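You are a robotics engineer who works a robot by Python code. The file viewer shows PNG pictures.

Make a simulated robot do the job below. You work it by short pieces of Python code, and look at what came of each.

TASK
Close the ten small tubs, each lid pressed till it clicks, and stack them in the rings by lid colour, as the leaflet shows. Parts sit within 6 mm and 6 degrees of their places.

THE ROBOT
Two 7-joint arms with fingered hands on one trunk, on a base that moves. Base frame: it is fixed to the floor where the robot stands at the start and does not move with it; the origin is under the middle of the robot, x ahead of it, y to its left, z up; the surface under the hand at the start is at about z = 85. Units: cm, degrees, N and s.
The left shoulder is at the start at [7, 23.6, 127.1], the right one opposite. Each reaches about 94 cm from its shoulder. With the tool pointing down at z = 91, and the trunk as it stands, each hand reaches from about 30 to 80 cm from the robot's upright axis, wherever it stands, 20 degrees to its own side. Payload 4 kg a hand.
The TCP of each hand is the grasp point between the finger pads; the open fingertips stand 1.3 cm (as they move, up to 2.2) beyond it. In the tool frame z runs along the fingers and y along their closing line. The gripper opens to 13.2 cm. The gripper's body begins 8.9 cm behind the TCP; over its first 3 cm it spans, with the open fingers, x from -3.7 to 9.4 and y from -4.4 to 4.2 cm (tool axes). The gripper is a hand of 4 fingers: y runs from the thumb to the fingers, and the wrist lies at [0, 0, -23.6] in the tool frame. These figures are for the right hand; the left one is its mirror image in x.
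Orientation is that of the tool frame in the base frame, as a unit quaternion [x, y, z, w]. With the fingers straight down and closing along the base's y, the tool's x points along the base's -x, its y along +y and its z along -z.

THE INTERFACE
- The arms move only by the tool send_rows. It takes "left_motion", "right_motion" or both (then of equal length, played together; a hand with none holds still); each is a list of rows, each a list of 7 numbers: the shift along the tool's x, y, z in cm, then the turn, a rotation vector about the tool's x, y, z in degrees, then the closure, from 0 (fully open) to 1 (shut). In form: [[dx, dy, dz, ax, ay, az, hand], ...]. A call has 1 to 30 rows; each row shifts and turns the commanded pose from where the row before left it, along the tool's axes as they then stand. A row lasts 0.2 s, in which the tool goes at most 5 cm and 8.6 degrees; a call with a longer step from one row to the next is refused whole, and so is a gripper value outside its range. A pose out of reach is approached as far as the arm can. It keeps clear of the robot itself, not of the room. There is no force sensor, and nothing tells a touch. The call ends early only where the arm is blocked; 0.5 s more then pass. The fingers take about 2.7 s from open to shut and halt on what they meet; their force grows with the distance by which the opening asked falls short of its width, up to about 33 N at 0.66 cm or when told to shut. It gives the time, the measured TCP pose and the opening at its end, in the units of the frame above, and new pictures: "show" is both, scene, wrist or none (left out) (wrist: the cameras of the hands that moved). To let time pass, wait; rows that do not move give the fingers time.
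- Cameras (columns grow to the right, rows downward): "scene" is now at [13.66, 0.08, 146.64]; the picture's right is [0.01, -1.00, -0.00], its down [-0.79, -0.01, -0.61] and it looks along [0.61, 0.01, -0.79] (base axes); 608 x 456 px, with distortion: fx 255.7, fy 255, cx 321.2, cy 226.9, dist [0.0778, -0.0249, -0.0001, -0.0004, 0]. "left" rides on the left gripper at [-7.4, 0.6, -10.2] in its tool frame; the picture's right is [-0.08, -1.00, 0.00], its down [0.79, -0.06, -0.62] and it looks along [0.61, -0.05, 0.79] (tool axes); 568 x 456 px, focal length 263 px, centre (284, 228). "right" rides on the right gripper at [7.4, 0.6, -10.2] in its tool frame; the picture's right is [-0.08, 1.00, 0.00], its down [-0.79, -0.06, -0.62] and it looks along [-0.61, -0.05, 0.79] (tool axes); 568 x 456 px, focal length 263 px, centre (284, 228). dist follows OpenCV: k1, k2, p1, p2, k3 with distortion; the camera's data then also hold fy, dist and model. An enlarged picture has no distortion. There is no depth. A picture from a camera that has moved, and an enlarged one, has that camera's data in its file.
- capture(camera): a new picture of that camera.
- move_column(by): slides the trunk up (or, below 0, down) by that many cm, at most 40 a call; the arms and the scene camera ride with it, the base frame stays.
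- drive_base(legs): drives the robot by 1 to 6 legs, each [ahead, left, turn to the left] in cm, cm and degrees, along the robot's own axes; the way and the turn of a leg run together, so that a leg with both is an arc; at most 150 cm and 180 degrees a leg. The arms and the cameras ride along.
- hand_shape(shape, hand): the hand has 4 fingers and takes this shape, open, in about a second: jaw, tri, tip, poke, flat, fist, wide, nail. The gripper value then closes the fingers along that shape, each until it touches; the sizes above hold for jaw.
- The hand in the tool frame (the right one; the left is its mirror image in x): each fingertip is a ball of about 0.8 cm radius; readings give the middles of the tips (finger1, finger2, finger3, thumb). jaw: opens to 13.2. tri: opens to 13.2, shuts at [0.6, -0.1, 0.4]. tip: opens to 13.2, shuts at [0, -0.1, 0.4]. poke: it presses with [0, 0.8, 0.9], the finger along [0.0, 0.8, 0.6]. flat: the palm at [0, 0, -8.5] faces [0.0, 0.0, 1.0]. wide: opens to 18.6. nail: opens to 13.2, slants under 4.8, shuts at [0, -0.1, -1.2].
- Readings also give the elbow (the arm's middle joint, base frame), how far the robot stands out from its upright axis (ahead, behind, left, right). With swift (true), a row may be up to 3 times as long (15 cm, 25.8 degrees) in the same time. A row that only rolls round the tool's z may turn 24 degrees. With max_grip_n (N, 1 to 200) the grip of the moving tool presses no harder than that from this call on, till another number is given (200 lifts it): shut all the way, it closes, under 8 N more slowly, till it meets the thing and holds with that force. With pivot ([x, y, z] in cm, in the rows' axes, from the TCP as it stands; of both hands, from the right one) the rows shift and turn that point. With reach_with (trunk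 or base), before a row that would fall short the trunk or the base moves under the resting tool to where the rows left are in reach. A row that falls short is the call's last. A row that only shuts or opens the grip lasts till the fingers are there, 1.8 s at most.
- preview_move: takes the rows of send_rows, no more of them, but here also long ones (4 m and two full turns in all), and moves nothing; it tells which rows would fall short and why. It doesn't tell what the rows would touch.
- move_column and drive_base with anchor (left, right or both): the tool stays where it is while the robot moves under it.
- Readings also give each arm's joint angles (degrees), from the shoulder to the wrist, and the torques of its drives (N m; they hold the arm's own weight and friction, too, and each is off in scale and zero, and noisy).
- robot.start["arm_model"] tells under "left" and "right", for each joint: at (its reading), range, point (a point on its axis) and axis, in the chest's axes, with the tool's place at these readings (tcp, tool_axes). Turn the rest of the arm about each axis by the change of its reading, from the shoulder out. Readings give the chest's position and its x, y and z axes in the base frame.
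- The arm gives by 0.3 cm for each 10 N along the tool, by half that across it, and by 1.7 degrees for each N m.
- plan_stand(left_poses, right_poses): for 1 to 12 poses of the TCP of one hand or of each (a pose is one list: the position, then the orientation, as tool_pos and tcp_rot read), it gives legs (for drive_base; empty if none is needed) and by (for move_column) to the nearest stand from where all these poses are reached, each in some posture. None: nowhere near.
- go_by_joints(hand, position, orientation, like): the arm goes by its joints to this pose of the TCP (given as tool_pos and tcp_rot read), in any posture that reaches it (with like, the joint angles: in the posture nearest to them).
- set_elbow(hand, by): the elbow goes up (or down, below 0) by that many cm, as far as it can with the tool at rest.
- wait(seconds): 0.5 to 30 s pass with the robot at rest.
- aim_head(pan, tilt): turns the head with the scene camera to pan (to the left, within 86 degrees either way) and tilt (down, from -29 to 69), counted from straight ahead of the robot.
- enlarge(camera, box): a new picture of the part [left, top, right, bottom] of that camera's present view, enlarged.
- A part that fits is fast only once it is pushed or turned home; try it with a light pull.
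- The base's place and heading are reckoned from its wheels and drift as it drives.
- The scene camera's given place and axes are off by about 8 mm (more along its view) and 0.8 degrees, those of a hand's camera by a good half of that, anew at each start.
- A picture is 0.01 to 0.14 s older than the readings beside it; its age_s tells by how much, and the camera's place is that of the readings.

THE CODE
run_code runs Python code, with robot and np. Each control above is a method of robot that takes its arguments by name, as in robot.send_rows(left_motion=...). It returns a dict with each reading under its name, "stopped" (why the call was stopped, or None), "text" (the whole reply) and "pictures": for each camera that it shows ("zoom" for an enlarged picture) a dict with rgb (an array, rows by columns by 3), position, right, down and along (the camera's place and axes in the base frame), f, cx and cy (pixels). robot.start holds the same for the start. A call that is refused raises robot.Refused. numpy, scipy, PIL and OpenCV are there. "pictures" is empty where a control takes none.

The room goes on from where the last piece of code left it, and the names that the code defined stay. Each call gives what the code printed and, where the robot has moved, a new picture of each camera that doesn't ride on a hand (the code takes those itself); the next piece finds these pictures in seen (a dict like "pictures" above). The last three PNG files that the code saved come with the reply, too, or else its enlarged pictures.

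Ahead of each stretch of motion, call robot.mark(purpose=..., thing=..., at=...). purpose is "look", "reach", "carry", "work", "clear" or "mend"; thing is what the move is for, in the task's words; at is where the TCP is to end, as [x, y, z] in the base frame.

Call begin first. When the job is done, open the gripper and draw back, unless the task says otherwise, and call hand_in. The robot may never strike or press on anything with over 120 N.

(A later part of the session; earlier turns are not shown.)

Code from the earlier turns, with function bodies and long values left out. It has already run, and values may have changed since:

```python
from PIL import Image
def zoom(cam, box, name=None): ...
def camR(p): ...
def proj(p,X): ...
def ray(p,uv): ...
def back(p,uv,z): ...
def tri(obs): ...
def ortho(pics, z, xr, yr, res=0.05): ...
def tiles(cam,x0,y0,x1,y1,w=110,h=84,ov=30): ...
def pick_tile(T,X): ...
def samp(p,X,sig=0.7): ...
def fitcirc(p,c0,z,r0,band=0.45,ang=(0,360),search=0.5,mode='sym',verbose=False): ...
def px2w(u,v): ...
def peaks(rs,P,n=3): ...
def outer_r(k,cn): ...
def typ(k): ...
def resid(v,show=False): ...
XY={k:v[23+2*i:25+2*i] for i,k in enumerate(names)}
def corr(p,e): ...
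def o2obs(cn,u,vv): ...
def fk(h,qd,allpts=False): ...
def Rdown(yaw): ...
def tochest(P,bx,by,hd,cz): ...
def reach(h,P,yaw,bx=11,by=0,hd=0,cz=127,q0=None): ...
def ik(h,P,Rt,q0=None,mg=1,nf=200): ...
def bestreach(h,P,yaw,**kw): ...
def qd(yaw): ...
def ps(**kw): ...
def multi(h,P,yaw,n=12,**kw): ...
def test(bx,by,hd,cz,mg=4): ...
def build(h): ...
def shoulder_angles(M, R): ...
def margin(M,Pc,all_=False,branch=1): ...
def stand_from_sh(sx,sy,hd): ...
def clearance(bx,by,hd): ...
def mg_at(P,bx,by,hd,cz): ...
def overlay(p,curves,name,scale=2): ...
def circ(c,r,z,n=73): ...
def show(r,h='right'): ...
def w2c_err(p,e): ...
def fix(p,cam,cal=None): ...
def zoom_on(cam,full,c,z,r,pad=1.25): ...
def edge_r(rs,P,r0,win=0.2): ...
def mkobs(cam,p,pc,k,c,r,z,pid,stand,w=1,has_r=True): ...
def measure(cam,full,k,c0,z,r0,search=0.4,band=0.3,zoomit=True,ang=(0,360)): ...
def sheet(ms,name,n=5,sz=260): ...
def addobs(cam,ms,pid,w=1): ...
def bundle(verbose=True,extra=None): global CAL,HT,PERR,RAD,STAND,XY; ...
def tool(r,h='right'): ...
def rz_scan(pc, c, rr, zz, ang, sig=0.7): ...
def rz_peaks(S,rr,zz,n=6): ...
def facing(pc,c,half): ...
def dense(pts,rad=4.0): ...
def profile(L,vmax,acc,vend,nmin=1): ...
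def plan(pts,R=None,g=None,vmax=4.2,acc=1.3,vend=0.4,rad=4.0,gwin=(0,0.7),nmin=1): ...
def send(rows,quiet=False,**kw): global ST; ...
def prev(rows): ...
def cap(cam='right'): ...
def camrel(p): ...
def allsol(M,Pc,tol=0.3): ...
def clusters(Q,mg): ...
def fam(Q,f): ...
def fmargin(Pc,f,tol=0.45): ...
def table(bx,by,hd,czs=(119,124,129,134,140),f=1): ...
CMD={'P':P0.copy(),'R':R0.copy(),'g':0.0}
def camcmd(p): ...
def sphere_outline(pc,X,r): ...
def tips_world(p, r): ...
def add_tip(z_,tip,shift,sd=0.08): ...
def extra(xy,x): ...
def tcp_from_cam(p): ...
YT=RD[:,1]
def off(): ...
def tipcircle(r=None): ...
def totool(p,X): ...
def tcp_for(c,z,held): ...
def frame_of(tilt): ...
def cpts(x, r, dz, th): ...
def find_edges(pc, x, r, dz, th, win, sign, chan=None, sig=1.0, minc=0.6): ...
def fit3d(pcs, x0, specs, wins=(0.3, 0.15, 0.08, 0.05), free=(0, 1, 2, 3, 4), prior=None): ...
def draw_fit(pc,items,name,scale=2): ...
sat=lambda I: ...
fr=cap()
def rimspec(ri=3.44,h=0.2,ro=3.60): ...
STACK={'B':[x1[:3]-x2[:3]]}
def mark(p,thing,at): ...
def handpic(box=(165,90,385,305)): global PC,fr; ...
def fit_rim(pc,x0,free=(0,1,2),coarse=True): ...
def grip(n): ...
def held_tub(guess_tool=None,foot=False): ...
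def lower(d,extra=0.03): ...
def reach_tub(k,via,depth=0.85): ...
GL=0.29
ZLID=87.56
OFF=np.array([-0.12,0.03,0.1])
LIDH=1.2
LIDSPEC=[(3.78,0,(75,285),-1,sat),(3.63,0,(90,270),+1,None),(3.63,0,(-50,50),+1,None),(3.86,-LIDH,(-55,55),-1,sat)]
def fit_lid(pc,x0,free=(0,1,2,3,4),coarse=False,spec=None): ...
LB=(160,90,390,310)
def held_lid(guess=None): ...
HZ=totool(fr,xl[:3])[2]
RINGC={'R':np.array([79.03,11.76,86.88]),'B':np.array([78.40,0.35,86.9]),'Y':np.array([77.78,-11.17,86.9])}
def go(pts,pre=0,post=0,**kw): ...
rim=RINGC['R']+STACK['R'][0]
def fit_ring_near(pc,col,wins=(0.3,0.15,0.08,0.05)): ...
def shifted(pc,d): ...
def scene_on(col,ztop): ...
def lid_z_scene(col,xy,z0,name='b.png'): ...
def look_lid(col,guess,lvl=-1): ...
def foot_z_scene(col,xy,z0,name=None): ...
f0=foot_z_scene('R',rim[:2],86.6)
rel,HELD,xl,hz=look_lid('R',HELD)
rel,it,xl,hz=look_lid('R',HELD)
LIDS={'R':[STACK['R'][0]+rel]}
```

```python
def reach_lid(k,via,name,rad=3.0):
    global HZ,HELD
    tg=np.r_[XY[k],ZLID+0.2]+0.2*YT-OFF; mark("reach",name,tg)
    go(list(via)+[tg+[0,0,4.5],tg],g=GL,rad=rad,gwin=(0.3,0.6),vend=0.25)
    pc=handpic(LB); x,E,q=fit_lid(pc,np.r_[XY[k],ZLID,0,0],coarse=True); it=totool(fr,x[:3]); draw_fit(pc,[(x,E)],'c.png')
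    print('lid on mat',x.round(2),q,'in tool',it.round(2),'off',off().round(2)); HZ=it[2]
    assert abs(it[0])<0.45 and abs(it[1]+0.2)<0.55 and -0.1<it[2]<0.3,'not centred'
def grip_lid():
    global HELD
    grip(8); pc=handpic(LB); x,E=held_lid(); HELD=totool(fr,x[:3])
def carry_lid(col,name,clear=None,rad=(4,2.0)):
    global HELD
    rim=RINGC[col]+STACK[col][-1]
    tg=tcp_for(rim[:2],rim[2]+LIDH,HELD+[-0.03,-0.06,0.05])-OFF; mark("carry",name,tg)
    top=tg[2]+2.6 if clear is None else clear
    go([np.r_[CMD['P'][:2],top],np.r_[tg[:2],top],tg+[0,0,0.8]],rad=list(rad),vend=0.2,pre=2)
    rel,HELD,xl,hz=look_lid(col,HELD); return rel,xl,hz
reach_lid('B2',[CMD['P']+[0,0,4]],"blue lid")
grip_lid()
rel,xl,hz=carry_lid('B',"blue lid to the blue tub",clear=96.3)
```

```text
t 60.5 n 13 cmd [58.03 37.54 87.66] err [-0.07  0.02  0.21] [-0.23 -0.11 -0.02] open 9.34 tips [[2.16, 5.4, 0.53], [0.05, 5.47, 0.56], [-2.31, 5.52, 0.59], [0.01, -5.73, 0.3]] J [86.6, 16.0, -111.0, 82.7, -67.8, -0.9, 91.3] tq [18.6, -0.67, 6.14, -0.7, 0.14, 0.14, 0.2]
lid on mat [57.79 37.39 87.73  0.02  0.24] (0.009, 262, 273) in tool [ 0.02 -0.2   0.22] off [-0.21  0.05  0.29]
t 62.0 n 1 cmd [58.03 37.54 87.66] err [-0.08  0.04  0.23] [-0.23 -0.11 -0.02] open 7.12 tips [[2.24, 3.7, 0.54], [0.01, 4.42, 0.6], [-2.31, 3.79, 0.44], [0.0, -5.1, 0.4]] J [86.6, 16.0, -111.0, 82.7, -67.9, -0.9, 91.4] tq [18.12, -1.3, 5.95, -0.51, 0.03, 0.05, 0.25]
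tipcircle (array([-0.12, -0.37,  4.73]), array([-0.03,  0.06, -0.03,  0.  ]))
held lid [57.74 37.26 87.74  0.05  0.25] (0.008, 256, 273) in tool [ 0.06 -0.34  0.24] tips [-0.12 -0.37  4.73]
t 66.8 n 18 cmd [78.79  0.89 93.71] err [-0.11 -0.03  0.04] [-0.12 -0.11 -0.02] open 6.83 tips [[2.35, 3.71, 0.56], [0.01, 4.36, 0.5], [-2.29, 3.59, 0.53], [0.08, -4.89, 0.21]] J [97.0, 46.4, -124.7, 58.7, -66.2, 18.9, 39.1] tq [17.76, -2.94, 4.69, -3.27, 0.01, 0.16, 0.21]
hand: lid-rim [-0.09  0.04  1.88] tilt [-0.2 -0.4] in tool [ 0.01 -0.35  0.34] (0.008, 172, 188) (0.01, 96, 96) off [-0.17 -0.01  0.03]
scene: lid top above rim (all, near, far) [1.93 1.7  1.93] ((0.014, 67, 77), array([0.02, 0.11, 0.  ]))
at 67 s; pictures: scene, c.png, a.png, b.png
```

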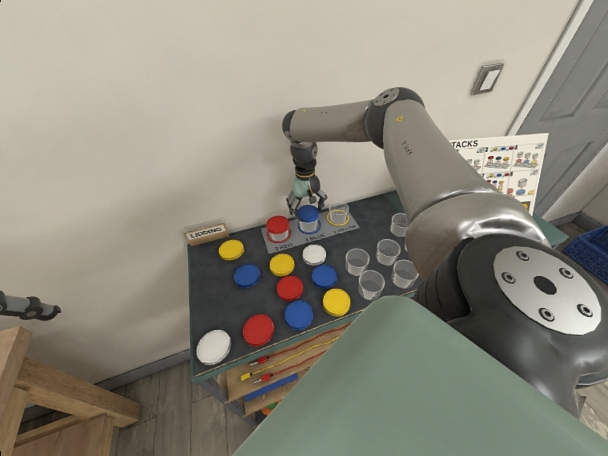

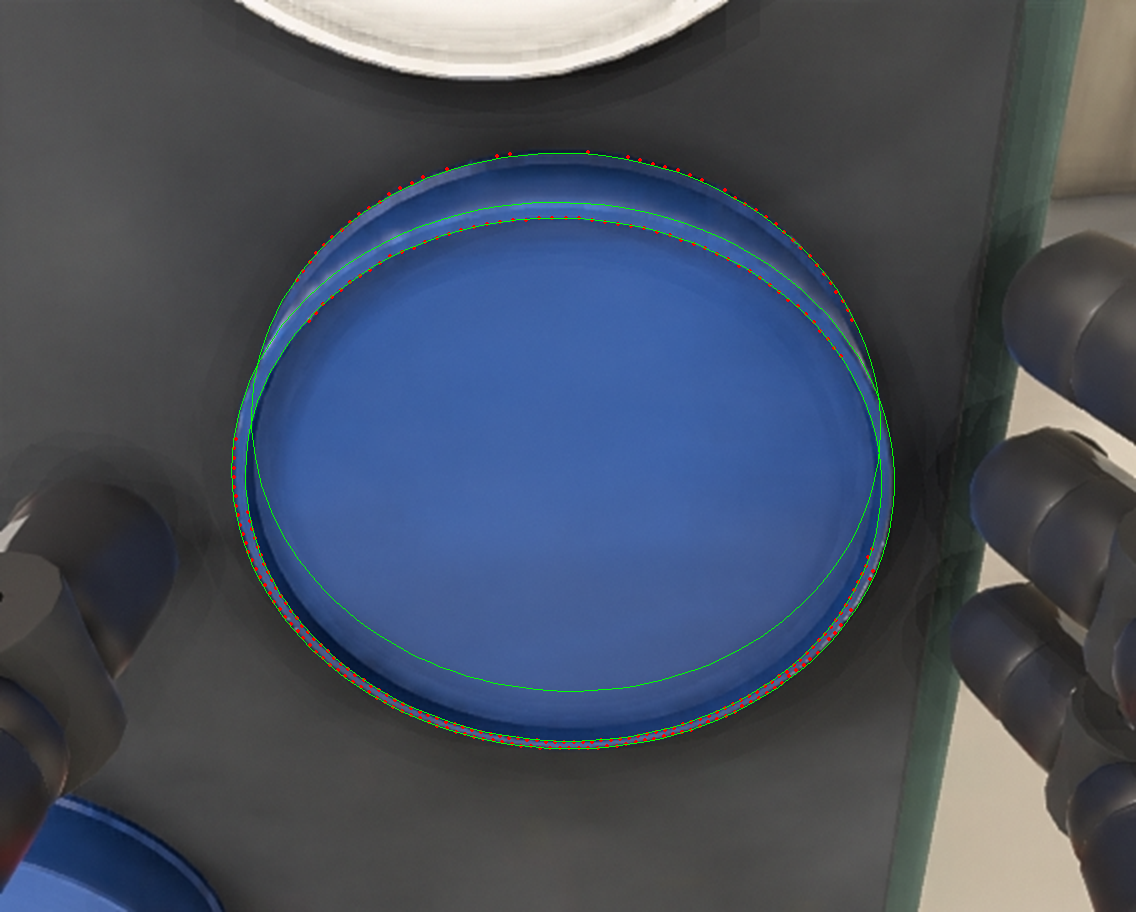

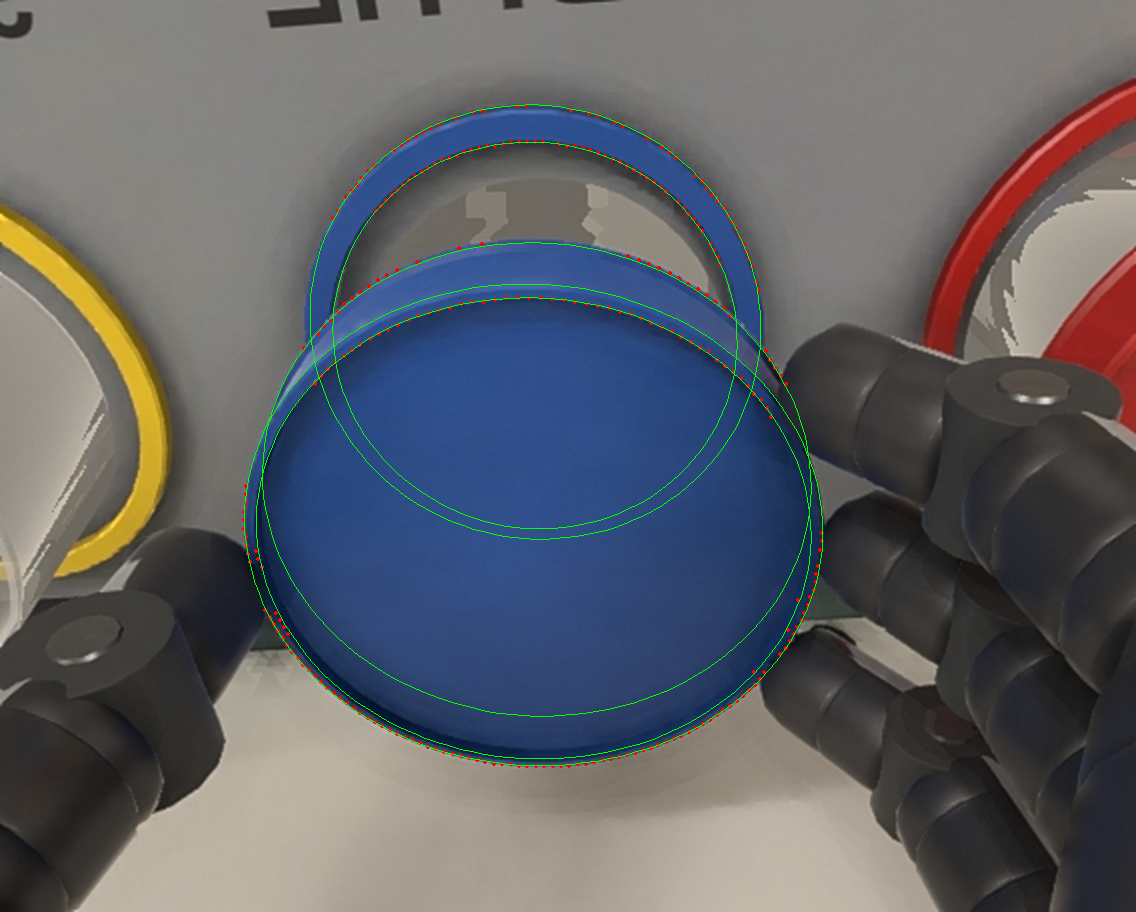

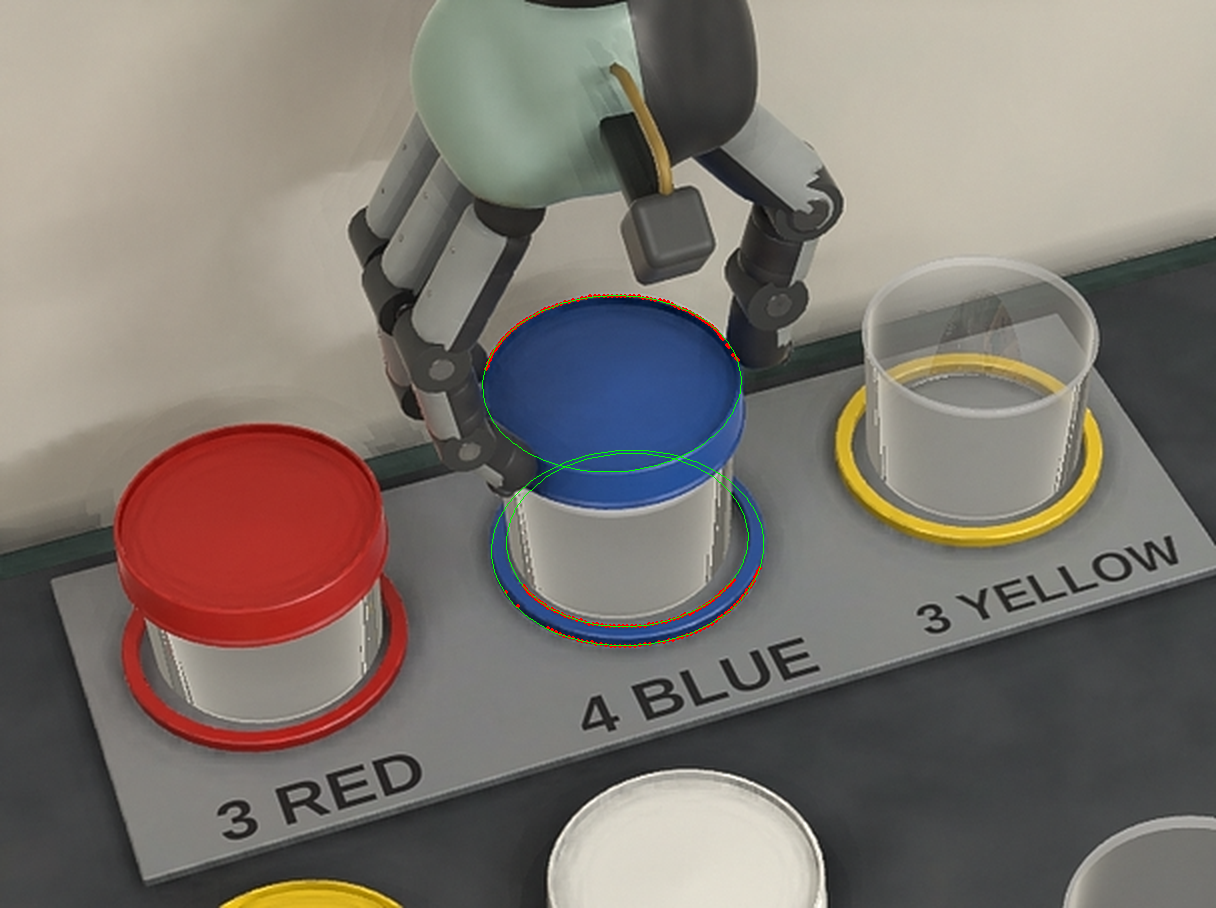

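```python
def lid_z_scene(col,xy,z0,name='b.png'):
    ps,ring,sh,q=scene_on(col,z0)
    spec=[(3.78,0,(105,255),-1,sat),(3.86,-1.42,(-50,50),-1,sat)]
    x,E,q2=fit3d(ps,np.r_[xy,z0,0,0],spec,free=(2,),wins=(0.6,0.3,0.15))
    x1,E,q2=fit3d(ps,x,spec,free=(2,),wins=(0.12,))
    xn,_,qn=fit3d(ps,x1,spec[1:],free=(2,),wins=(0.15,0.08)); xf,_,qf=fit3d(ps,x1,spec[:1],free=(2,),wins=(0.15,0.08))
    if name: draw_fit(ps,[ring,(x1,E)],name)
    return x1[2],xn[2],xf[2],q2,sh
print('red, home:',np.round(np.array(lid_z_scene('R',(RINGC['R']+LIDS['R'][0])[:2],92.0,None)[:3])-(RINGC['R']+STACK['R'][0])[2],2))
rim=RINGC['B']+STACK['B'][0]
mark("work","blue lid onto the tub, pressed till it clicks",CMD['P']-[0,0,2.2])
P1=CMD['P'].copy(); d=-rel[:2]*0.8
send(plan([P1+[d[0],d[1],-0.35],P1+[d[0],d[1],-1.0]],vmax=0.45,vend=0.2,rad=0.2))
rel,HELD,xl,hz=look_lid('B',HELD)
assert np.linalg.norm(rel[:2])<0.2 and np.abs(xl[3:]).max()<3
for i in range(4):
    send(plan([CMD['P']-[0,0,0.3]],vmax=0.3,vend=0.15),max_grip_n=22)
    rel,HELD,xl,hz=look_lid('B',HELD)
```

```text
red, home: [0.52 0.5  0.53]
t 67.7 n 3 cmd [78.86  0.86 92.71] err [-0.23 -0.17  0.29] [-0.11  0.   -0.02] open 6.83 tips [[2.35, 3.71, 0.56], [0.01, 4.36, 0.5], [-2.29, 3.59, 0.53], [0.08, -4.89, 0.21]] J [95.8, 45.8, -124.7, 57.4, -65.3, 19.1, 38.9] tq [17.8, -1.5, 4.77, -2.75, 0.17, -0.09, 0.24]
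hand: lid-rim [ 0.08 -0.    0.97] tilt [-0.  -0.5] in tool [ 0.01 -0.36  0.34] (0.007, 175, 191) (0.009, 75, 75) off [-0.08 -0.16  0.12]
scene: lid top above rim (all, near, far) [1.14 1.14 1.15] ((0.013, 104, 121), array([0.  , 0.09, 0.  ]))
t 68.5 n 2 cmd [78.86  0.86 92.41] err [-0.23 -0.05  0.28] [-0.23 -0.11 -0.02] open 5.68 tips [[2.29, 3.07, 0.39], [0.01, 3.8, 0.4], [-2.28, 3.11, 0.47], [-0.01, -4.09, 0.44]] J [95.6, 45.9, -124.6, 57.6, -65.1, 18.9, 39.0] tq [16.58, -2.25, 4.31, -2.37, -0.18, -0.02, 0.27]
hand: lid-rim [ 0.1  -0.32  0.55] tilt [ 2.7 -1.9] in tool [-0.08 -0.64  0.69] (0.01, 100, 106) (0.01, 95, 95) off [-0.32  0.02  0.36]
scene: lid top above rim (all, near, far) [0.66 0.62 0.66] ((0.047, 21, 74), array([0.02, 0.08, 0.  ]))
t 69.2 n 2 cmd [78.86  0.86 92.11] err [-0.2  -0.03  0.53] [-0.35 -0.22 -0.02] open 5.64 tips [[2.29, 3.12, 0.49], [-0.02, 3.7, 0.58], [-2.28, 2.95, 0.47], [-0.01, -4.09, 0.44]] J [95.3, 45.5, -124.7, 57.1, -65.1, 18.9, 38.9] tq [13.48, -2.33, 3.4, -2.25, 0.19, 0.32, 0.24]
hand: lid-rim [-0.07 -0.42  0.76] tilt [ 2.7 -1.4] in tool [ 0.12 -0.8   0.42] (0.009, 143, 147) (0.01, 95, 95) off [-0.15  0.01  0.59]
scene: lid top above rim (all, near, far) [0.89 0.88 0.9 ] ((0.039, 28, 71), array([0.02, 0.09, 0.  ]))
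t 69.9 n 2 cmd [78.86  0.86 91.81] err [-0.2  -0.07  0.87] [-0.7  -0.32 -0.02] open 5.64 tips [[2.27, 3.02, 0.44], [0.06, 3.58, 0.47], [-2.28, 2.95, 0.47], [-0.04, -4.18, 0.44]] J [95.1, 45.1, -124.7, 56.6, -65.2, 18.8, 39.0] tq [11.6, -2.3, 2.93, -1.13, 0.31, 1.24, 0.24]
hand: lid-rim [-0.13 -0.48  0.83] tilt [ 2.8 -0.2] in tool [ 0.15 -0.84  0.3 ] (0.009, 123, 140) (0.011, 98, 98) off [-0.18 -0.06  0.83]
scene: lid top above rim (all, near, far) [0.8  0.75 0.84] ((0.051, 25, 76), array([0.02, 0.09, 0.  ]))
t 70.4 n 2 cmd [78.86  0.86 91.51] err [-0.19 -0.05  1.14] [-1.04 -0.31 -0.25] open 5.64 tips [[2.27, 3.02, 0.44], [0.06, 3.58, 0.47], [-2.28, 2.95, 0.47], [-0.04, -4.18, 0.44]] J [94.9, 44.8, -124.8, 56.1, -65.3, 18.9, 38.9] tq [9.09, -1.96, 2.34, -0.92, 0.63, 0.96, 0.29]
hand: lid-rim [-0.03 -0.45  0.65] tilt [ 1.9 -1.5] in tool [ 0.11 -0.85  0.42] (0.009, 148, 150) (0.01, 104, 104) off [-0.07 -0.1   1.07]
scene: lid top above rim (all, near, far) [0.79 0.8  0.78] ((0.049, 29, 78), array([0.02, 0.1 , 0.  ]))
at 70 s; pictures: scene, a.png, b.png
```

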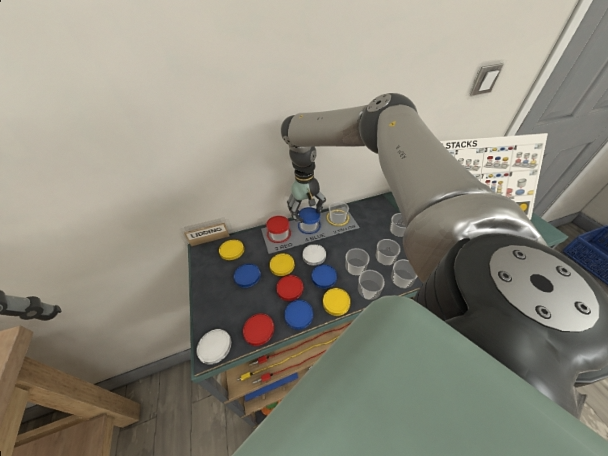

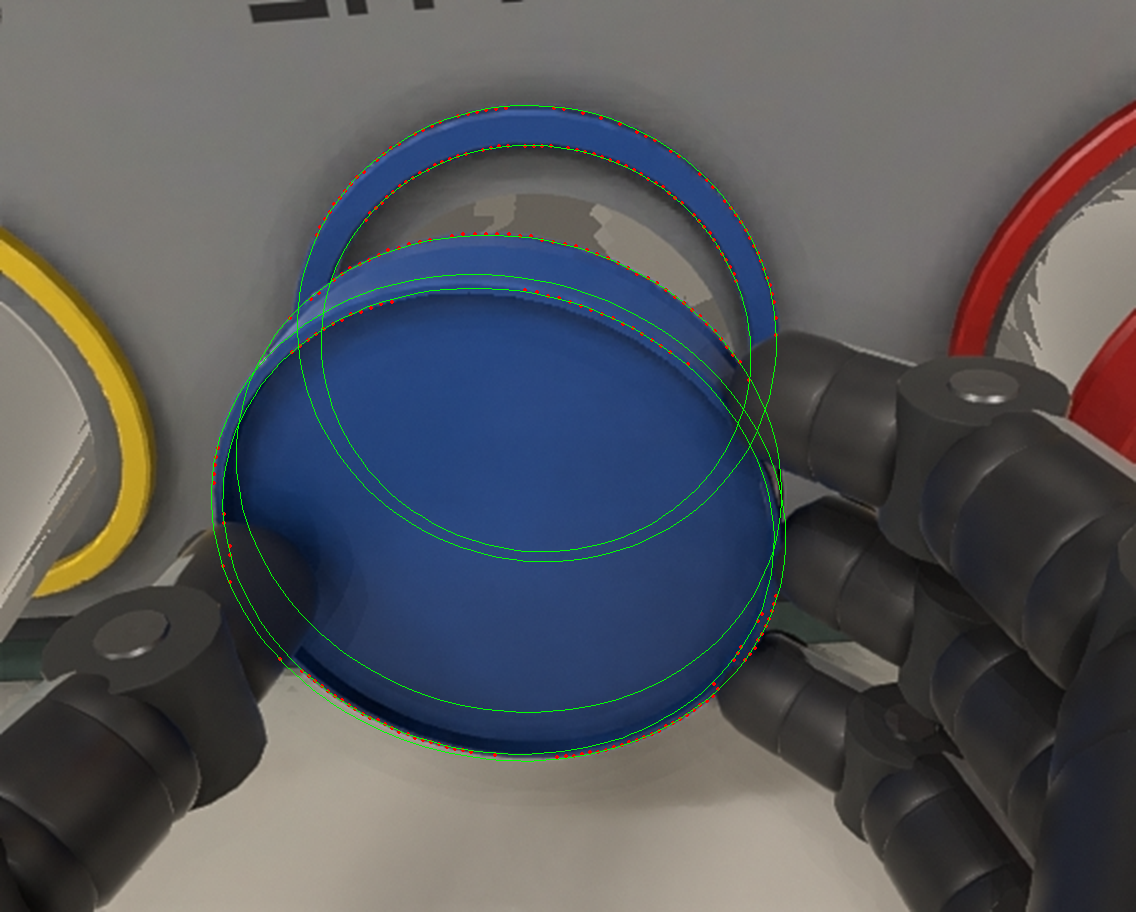

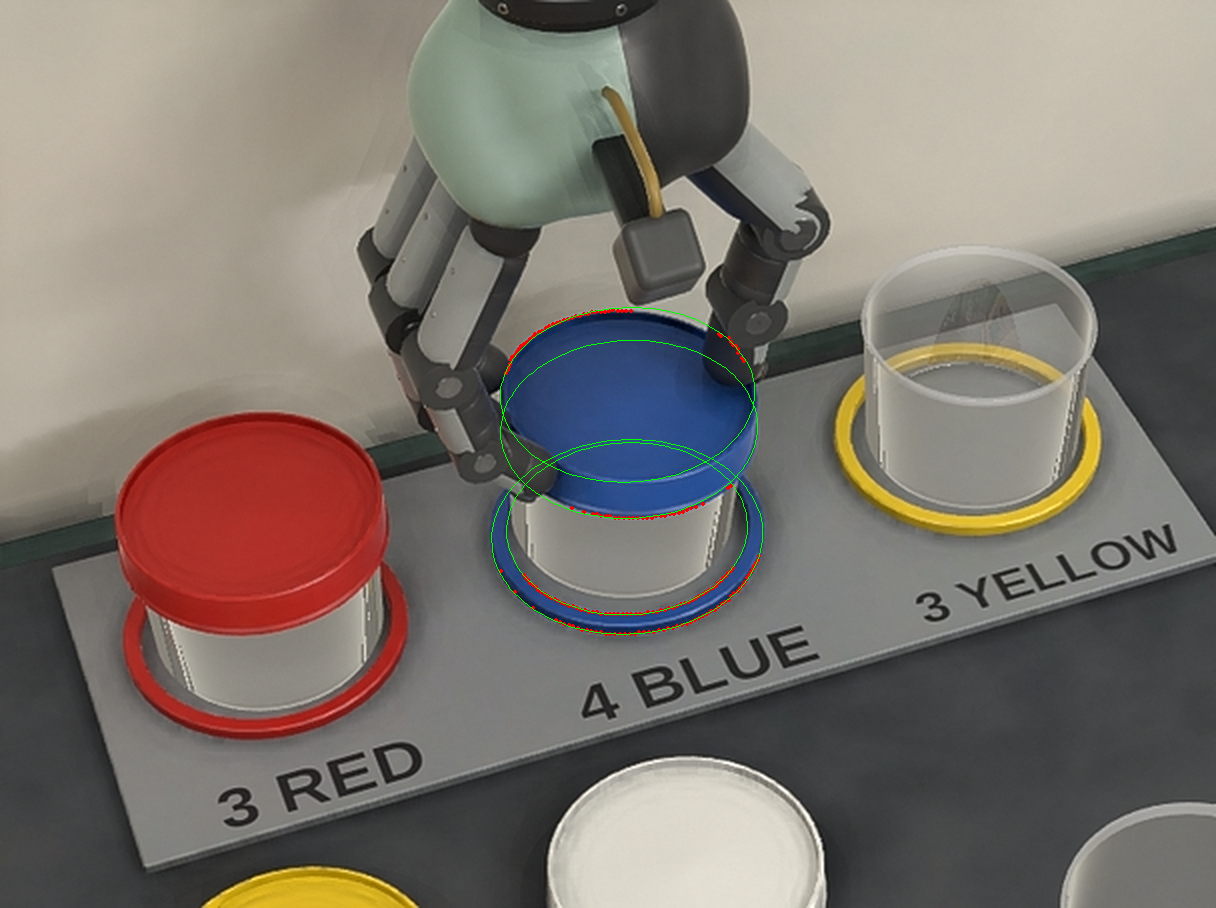

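```python
z_=zoom('scene',[275,185,345,238]); Image.fromarray(z_['rgb']).resize((1216,912),Image.LANCZOS).save('a.png')
z_=zoom('right',[160,100,400,300]); Image.fromarray(z_['rgb']).resize((1136,912),Image.LANCZOS).point(lambda x:255*(x/255)**0.7).save('b.png')
pl_=cap('left'); Image.fromarray(pl_['rgb']).save('c.png')
```

```text
at 70 s; pictures: a.png, b.png, c.png
```

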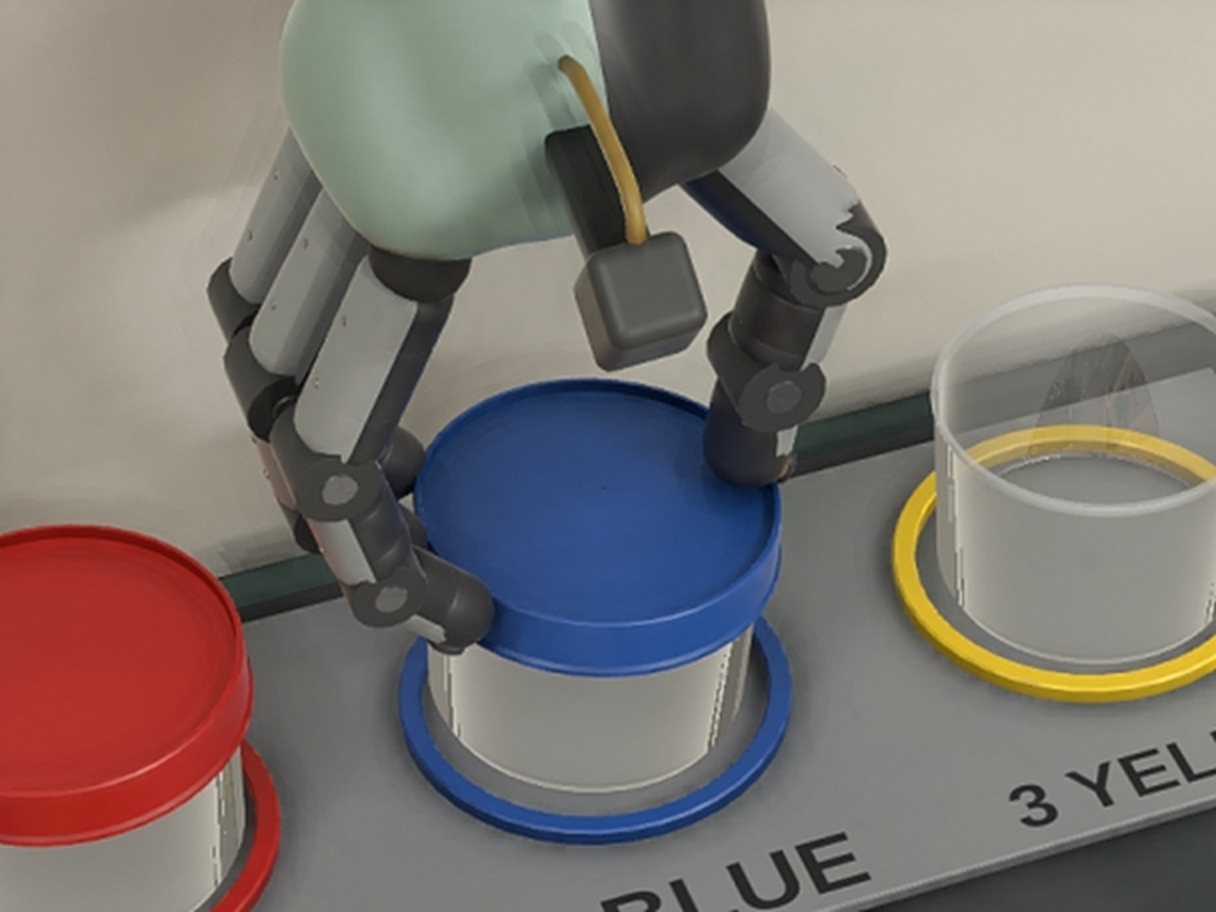

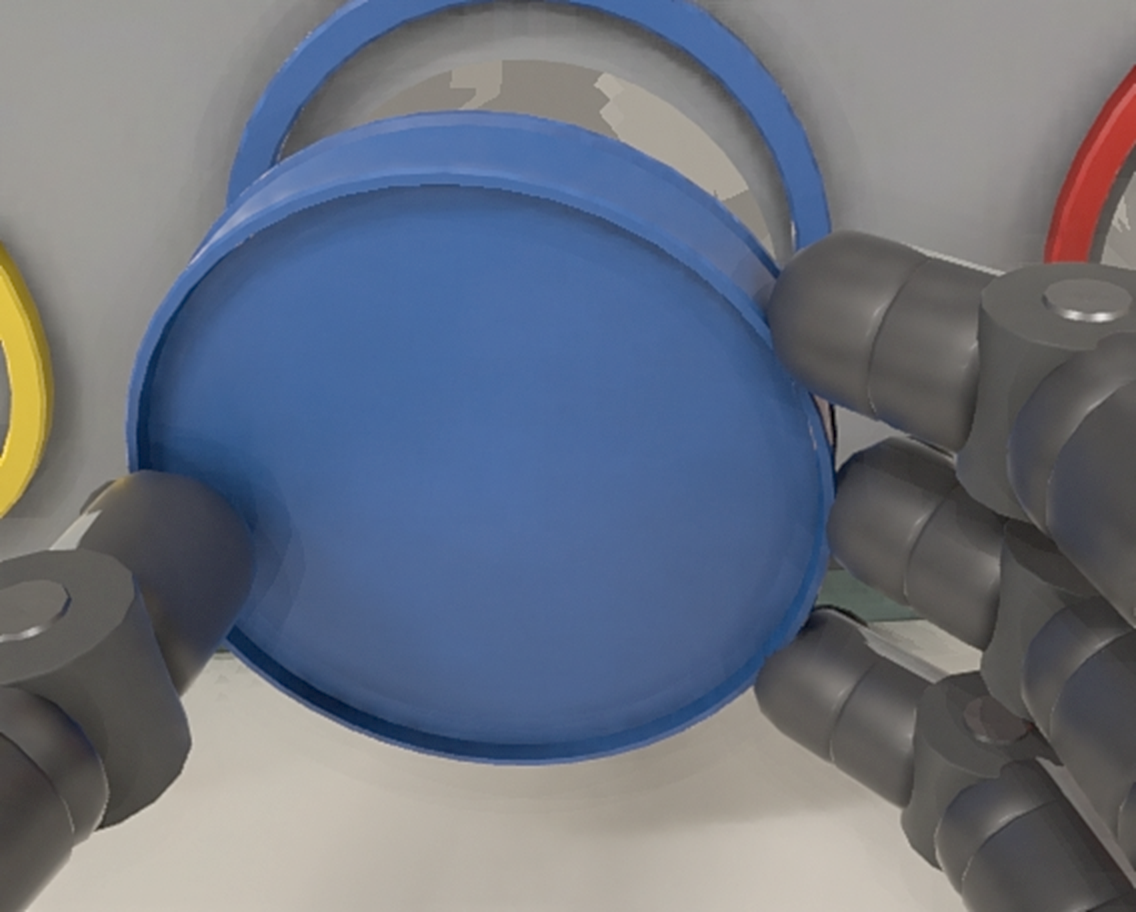

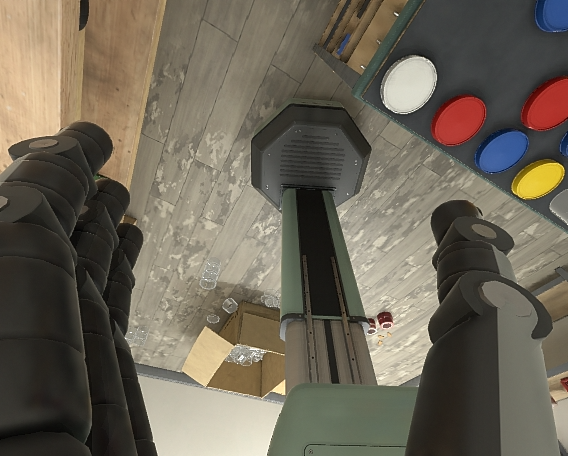

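```python
pc=handpic((160,60,400,310)); best=None
for tx in(6,9,12,15):
    for dy in(-0.4,-0.7,-1.0):
        x,E,q=fit3d(pc,np.r_[xl[0],rim[1]+dy,rim[2]+0.7,tx,0],LIDSPEC,wins=(0.2,0.1,0.07,0.05))
        if best is None or q[1]>best[2][1]: best=(x,E,q)
print('cocked lid',(best[0][:3]-rim).round(2),best[0][3:].round(1),best[2])
mark("mend","cocked blue lid: ease off and let it settle",CMD['P']+[0,0,1.3])
send([[0,0,-0.5,0,0,0,0.54],[0,0,-0.45,0,0,0,0.50],[0,0,-0.35,0,0,0,0.42],[0,0,0,0,0,0,GL]],max_grip_n=8)
pc=handpic((160,60,400,310)); best=None
for tx in(0,3,6,9,12):
    for dy in(0,-0.3,-0.6):
        x,E,q=fit3d(pc,np.r_[rim[0],rim[1]+dy,rim[2]+0.8,tx,0],LIDSPEC,wins=(0.3,0.2,0.1,0.07,0.05))
        if best is None or q[1]>best[2][1]: best=(x,E,q)
xr,Er,q2=fit_ring_near(pc,'B'); xl=best[0]
print('lid now',(xl[:3]-xr[:3]-STACK['B'][0]).round(2),xl[3:].round(1),best[2],'in tool',totool(fr,xl[:3]).round(2)); draw_fit(pc,[best[:2],(xr,Er)],'a.png')
z_=zoom('scene',[275,185,345,238]); Image.fromarray(z_['rgb']).resize((1216,912),Image.LANCZOS).save('b.png')
```

```text
cocked lid [ 0.05 -0.66  0.63] [ 4.7 -0.4] (0.007, 157, 157)
t 72.5 n 4 cmd [78.86  0.86 92.81] err [-0.28 -0.11  0.15] [-0.11  0.   -0.14] open 9.4 tips [[2.31, 5.54, 0.53], [0.01, 5.56, 0.65], [-2.27, 5.38, 0.61], [-0.06, -5.59, 0.4]] J [95.7, 46.1, -124.2, 57.5, -65.7, 19.0, 38.6] tq [17.39, -2.31, 4.76, -3.09, 0.11, 0.03, 0.26]
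lid now [ 0.07 -0.09  0.36] [-0.1  0.2] (0.009, 218, 219) in tool [-0.05 -0.35  0.95]
at 72 s; pictures: scene, a.png, b.png
```

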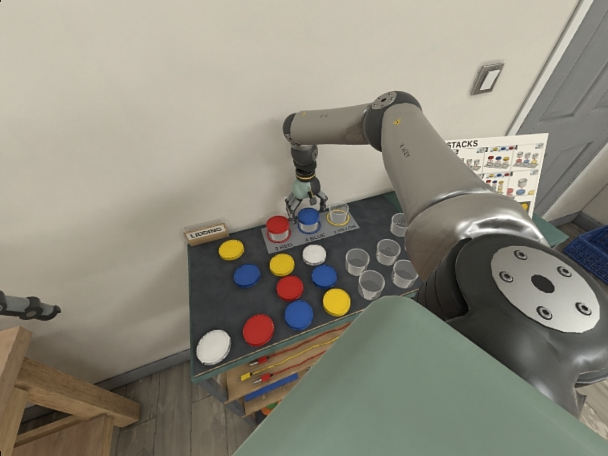

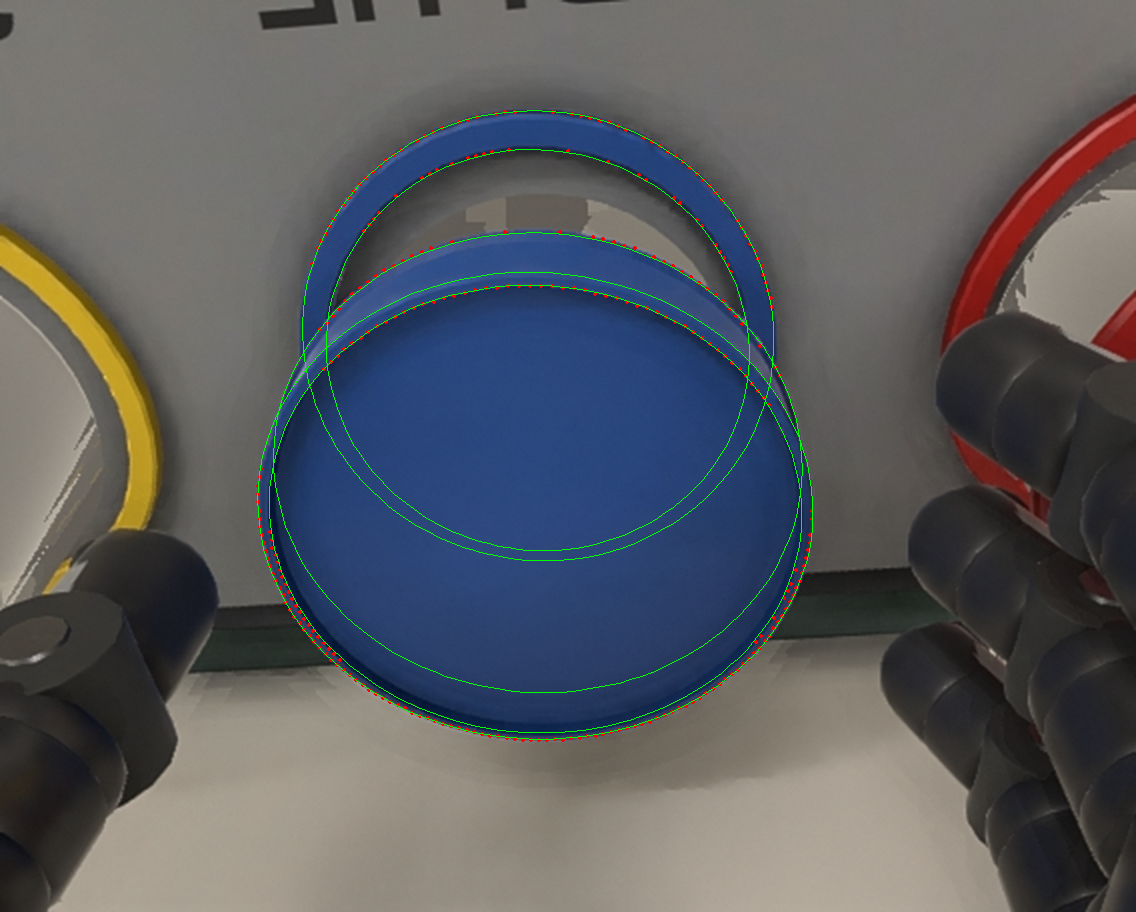

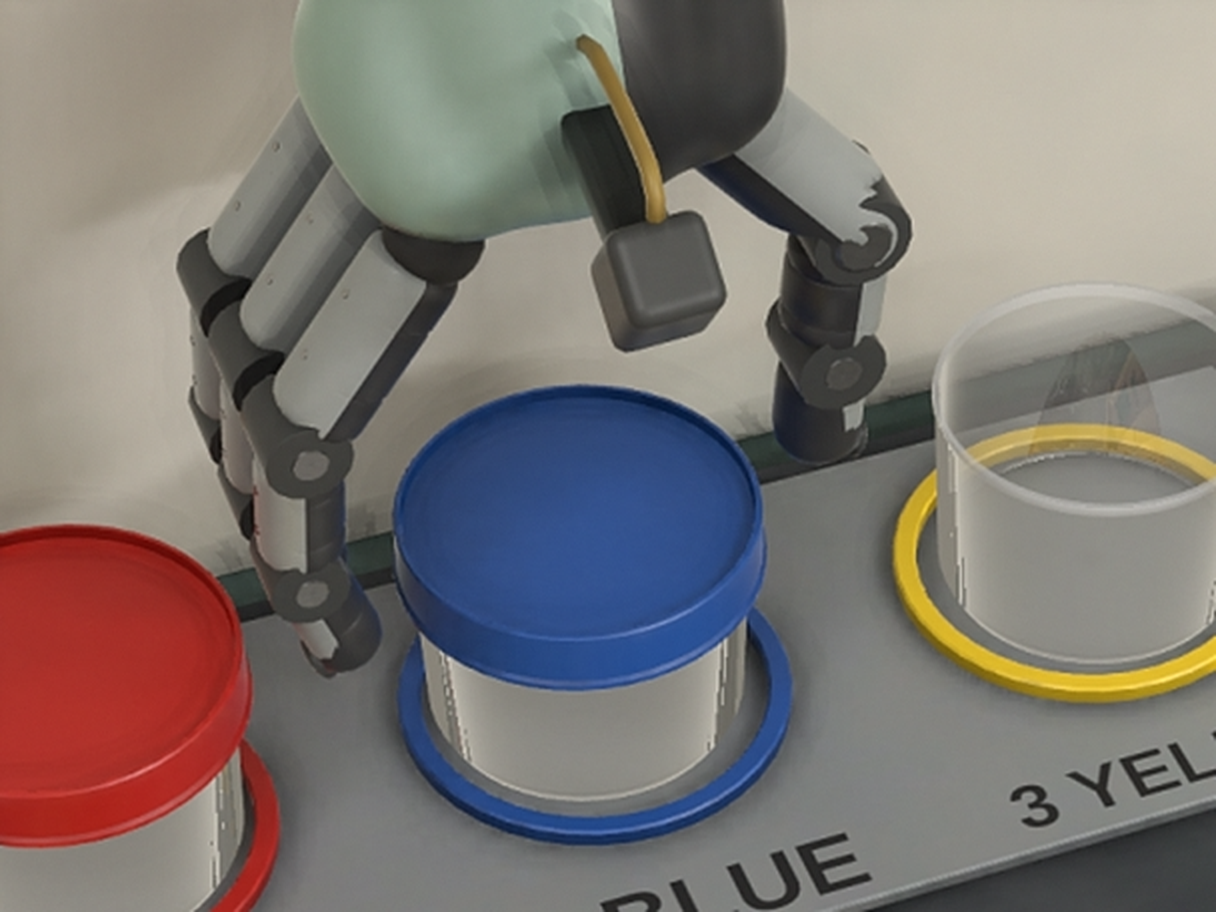

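```python
rel=xl[:3]-xr[:3]-STACK['B'][0]; HELD=totool(fr,xl[:3])
z=lid_z_scene('B',rim[:2]+rel[:2],rim[2]+0.5,None); print('resting: scene lid top above rim',np.round(np.array(z[:3])-rim[2],2),'foot',foot_z_scene('B',rim[:2]+rel[:2],86.7))
mark("mend","regrip the blue lid lower",CMD['P']-[0,0,1.1])
send(plan([CMD['P']-[0,0,1.1]],vmax=0.5,vend=0.2))
grip(18); PSEAT=CMD['P'].copy()
mark("work","press the blue lid till it clicks",PSEAT-[0,0,0.95])
send([[0,0,0,0,0,0,1.0]]+plan([PSEAT-[0,0,0.95]],vmax=0.35,vend=0.15))
rel,HELD,xl,hz=look_lid('B',HELD-[0,0,1.1]); print('foot',foot_z_scene('B',rim[:2]+rel[:2],86.7))
assert np.abs(xl[3:]).max()<2
mark("work","light pull on the blue lid",PSEAT+[0,0,0.7])
send(plan([PSEAT+[0,0,0.7]],vmax=0.6,vend=0.2))
rel,HELD,xl,hz=look_lid('B',HELD); print('foot',foot_z_scene('B',rim[:2]+rel[:2],86.75+hz-0.5,'c.png'))
```

```text
resting: scene lid top above rim [0.51 0.5  0.52] foot (np.float64(86.75943522983128), (0.009, 41, 44))
t 73.4 n 3 cmd [78.86  0.86 91.71] err [-0.16 -0.04  0.2 ] [-0.11  0.   -0.14] open 9.43 tips [[2.31, 5.54, 0.53], [0.01, 5.56, 0.65], [-2.27, 5.38, 0.61], [-0.06, -5.59, 0.4]] J [94.2, 45.3, -124.1, 56.2, -64.7, 19.2, 38.5] tq [17.16, -1.23, 4.76, -2.89, 0.15, -0.04, 0.27]
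t 75.1 n 1 cmd [78.86  0.86 91.71] err [-0.16 -0.03  0.18] [ 0.11 -0.   -0.02] open 7.06 tips [[2.24, 3.66, 0.63], [-0.01, 4.42, 0.6], [-2.21, 3.58, 0.5], [-0.01, -5.22, 0.38]] J [94.2, 45.4, -124.1, 56.2, -64.7, 19.2, 38.6] tq [17.62, -1.39, 4.66, -3.03, 0.1, 0.04, 0.24]
tipcircle (array([ 0.09, -0.47,  4.74]), array([-0.08,  0.15, -0.08,  0.01]))
t 76.2 n 4 cmd [78.86  0.86 90.76] err [-0.12 -0.12  0.93] [ 0.11 -0.23 -0.25] open 6.66 tips [[2.26, 3.43, 0.5], [-0.05, 4.07, 0.48], [-2.28, 3.47, 0.52], [0.0, -4.93, 0.3]] J [93.6, 45.3, -123.9, 55.8, -64.2, 19.0, 38.5] tq [10.9, -3.29, 3.36, -0.61, 0.59, 0.99, 0.25]
hand: lid-rim [ 0.01 -0.18  0.5 ] tilt [-0.1  0.2] in tool [ 0.05 -0.46 -0.26] (0.009, 189, 203) (0.009, 96, 96) off [-0.15 -0.09  1.01]
scene: lid top above rim (all, near, far) [0.52 0.52 0.52] ((0.012, 96, 106), array([0.02, 0.09, 0.  ]))
foot (np.float64(86.776305933465), (0.011, 40, 44))
t 77.3 n 3 cmd [78.86  0.86 92.41] err [-0.27 -0.03  0.24] [ 0.23 -0.12  0.09] open 6.66 tips [[2.26, 3.43, 0.5], [-0.05, 4.07, 0.48], [-2.28, 3.47, 0.52], [0.0, -4.93, 0.3]] J [95.0, 45.8, -123.6, 57.0, -65.7, 18.7, 38.5] tq [17.3, -2.29, 4.31, -3.2, -0.02, 0.16, 0.2]
hand: lid-rim [ 0.   -0.04  1.23] tilt [-0.1  0.3] in tool [ 0.04 -0.47 -0.18] (0.006, 179, 188) (0.01, 103, 103) off [-0.14 -0.11  0.16]
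scene: lid top above rim (all, near, far) [1.35 1.36 1.33] ((0.014, 97, 111), array([0.01, 0.09, 0.  ]))
foot (np.float64(87.60887127301821), (0.014, 44, 45))
at 77 s; pictures: scene, a.png, b.png, c.png
```

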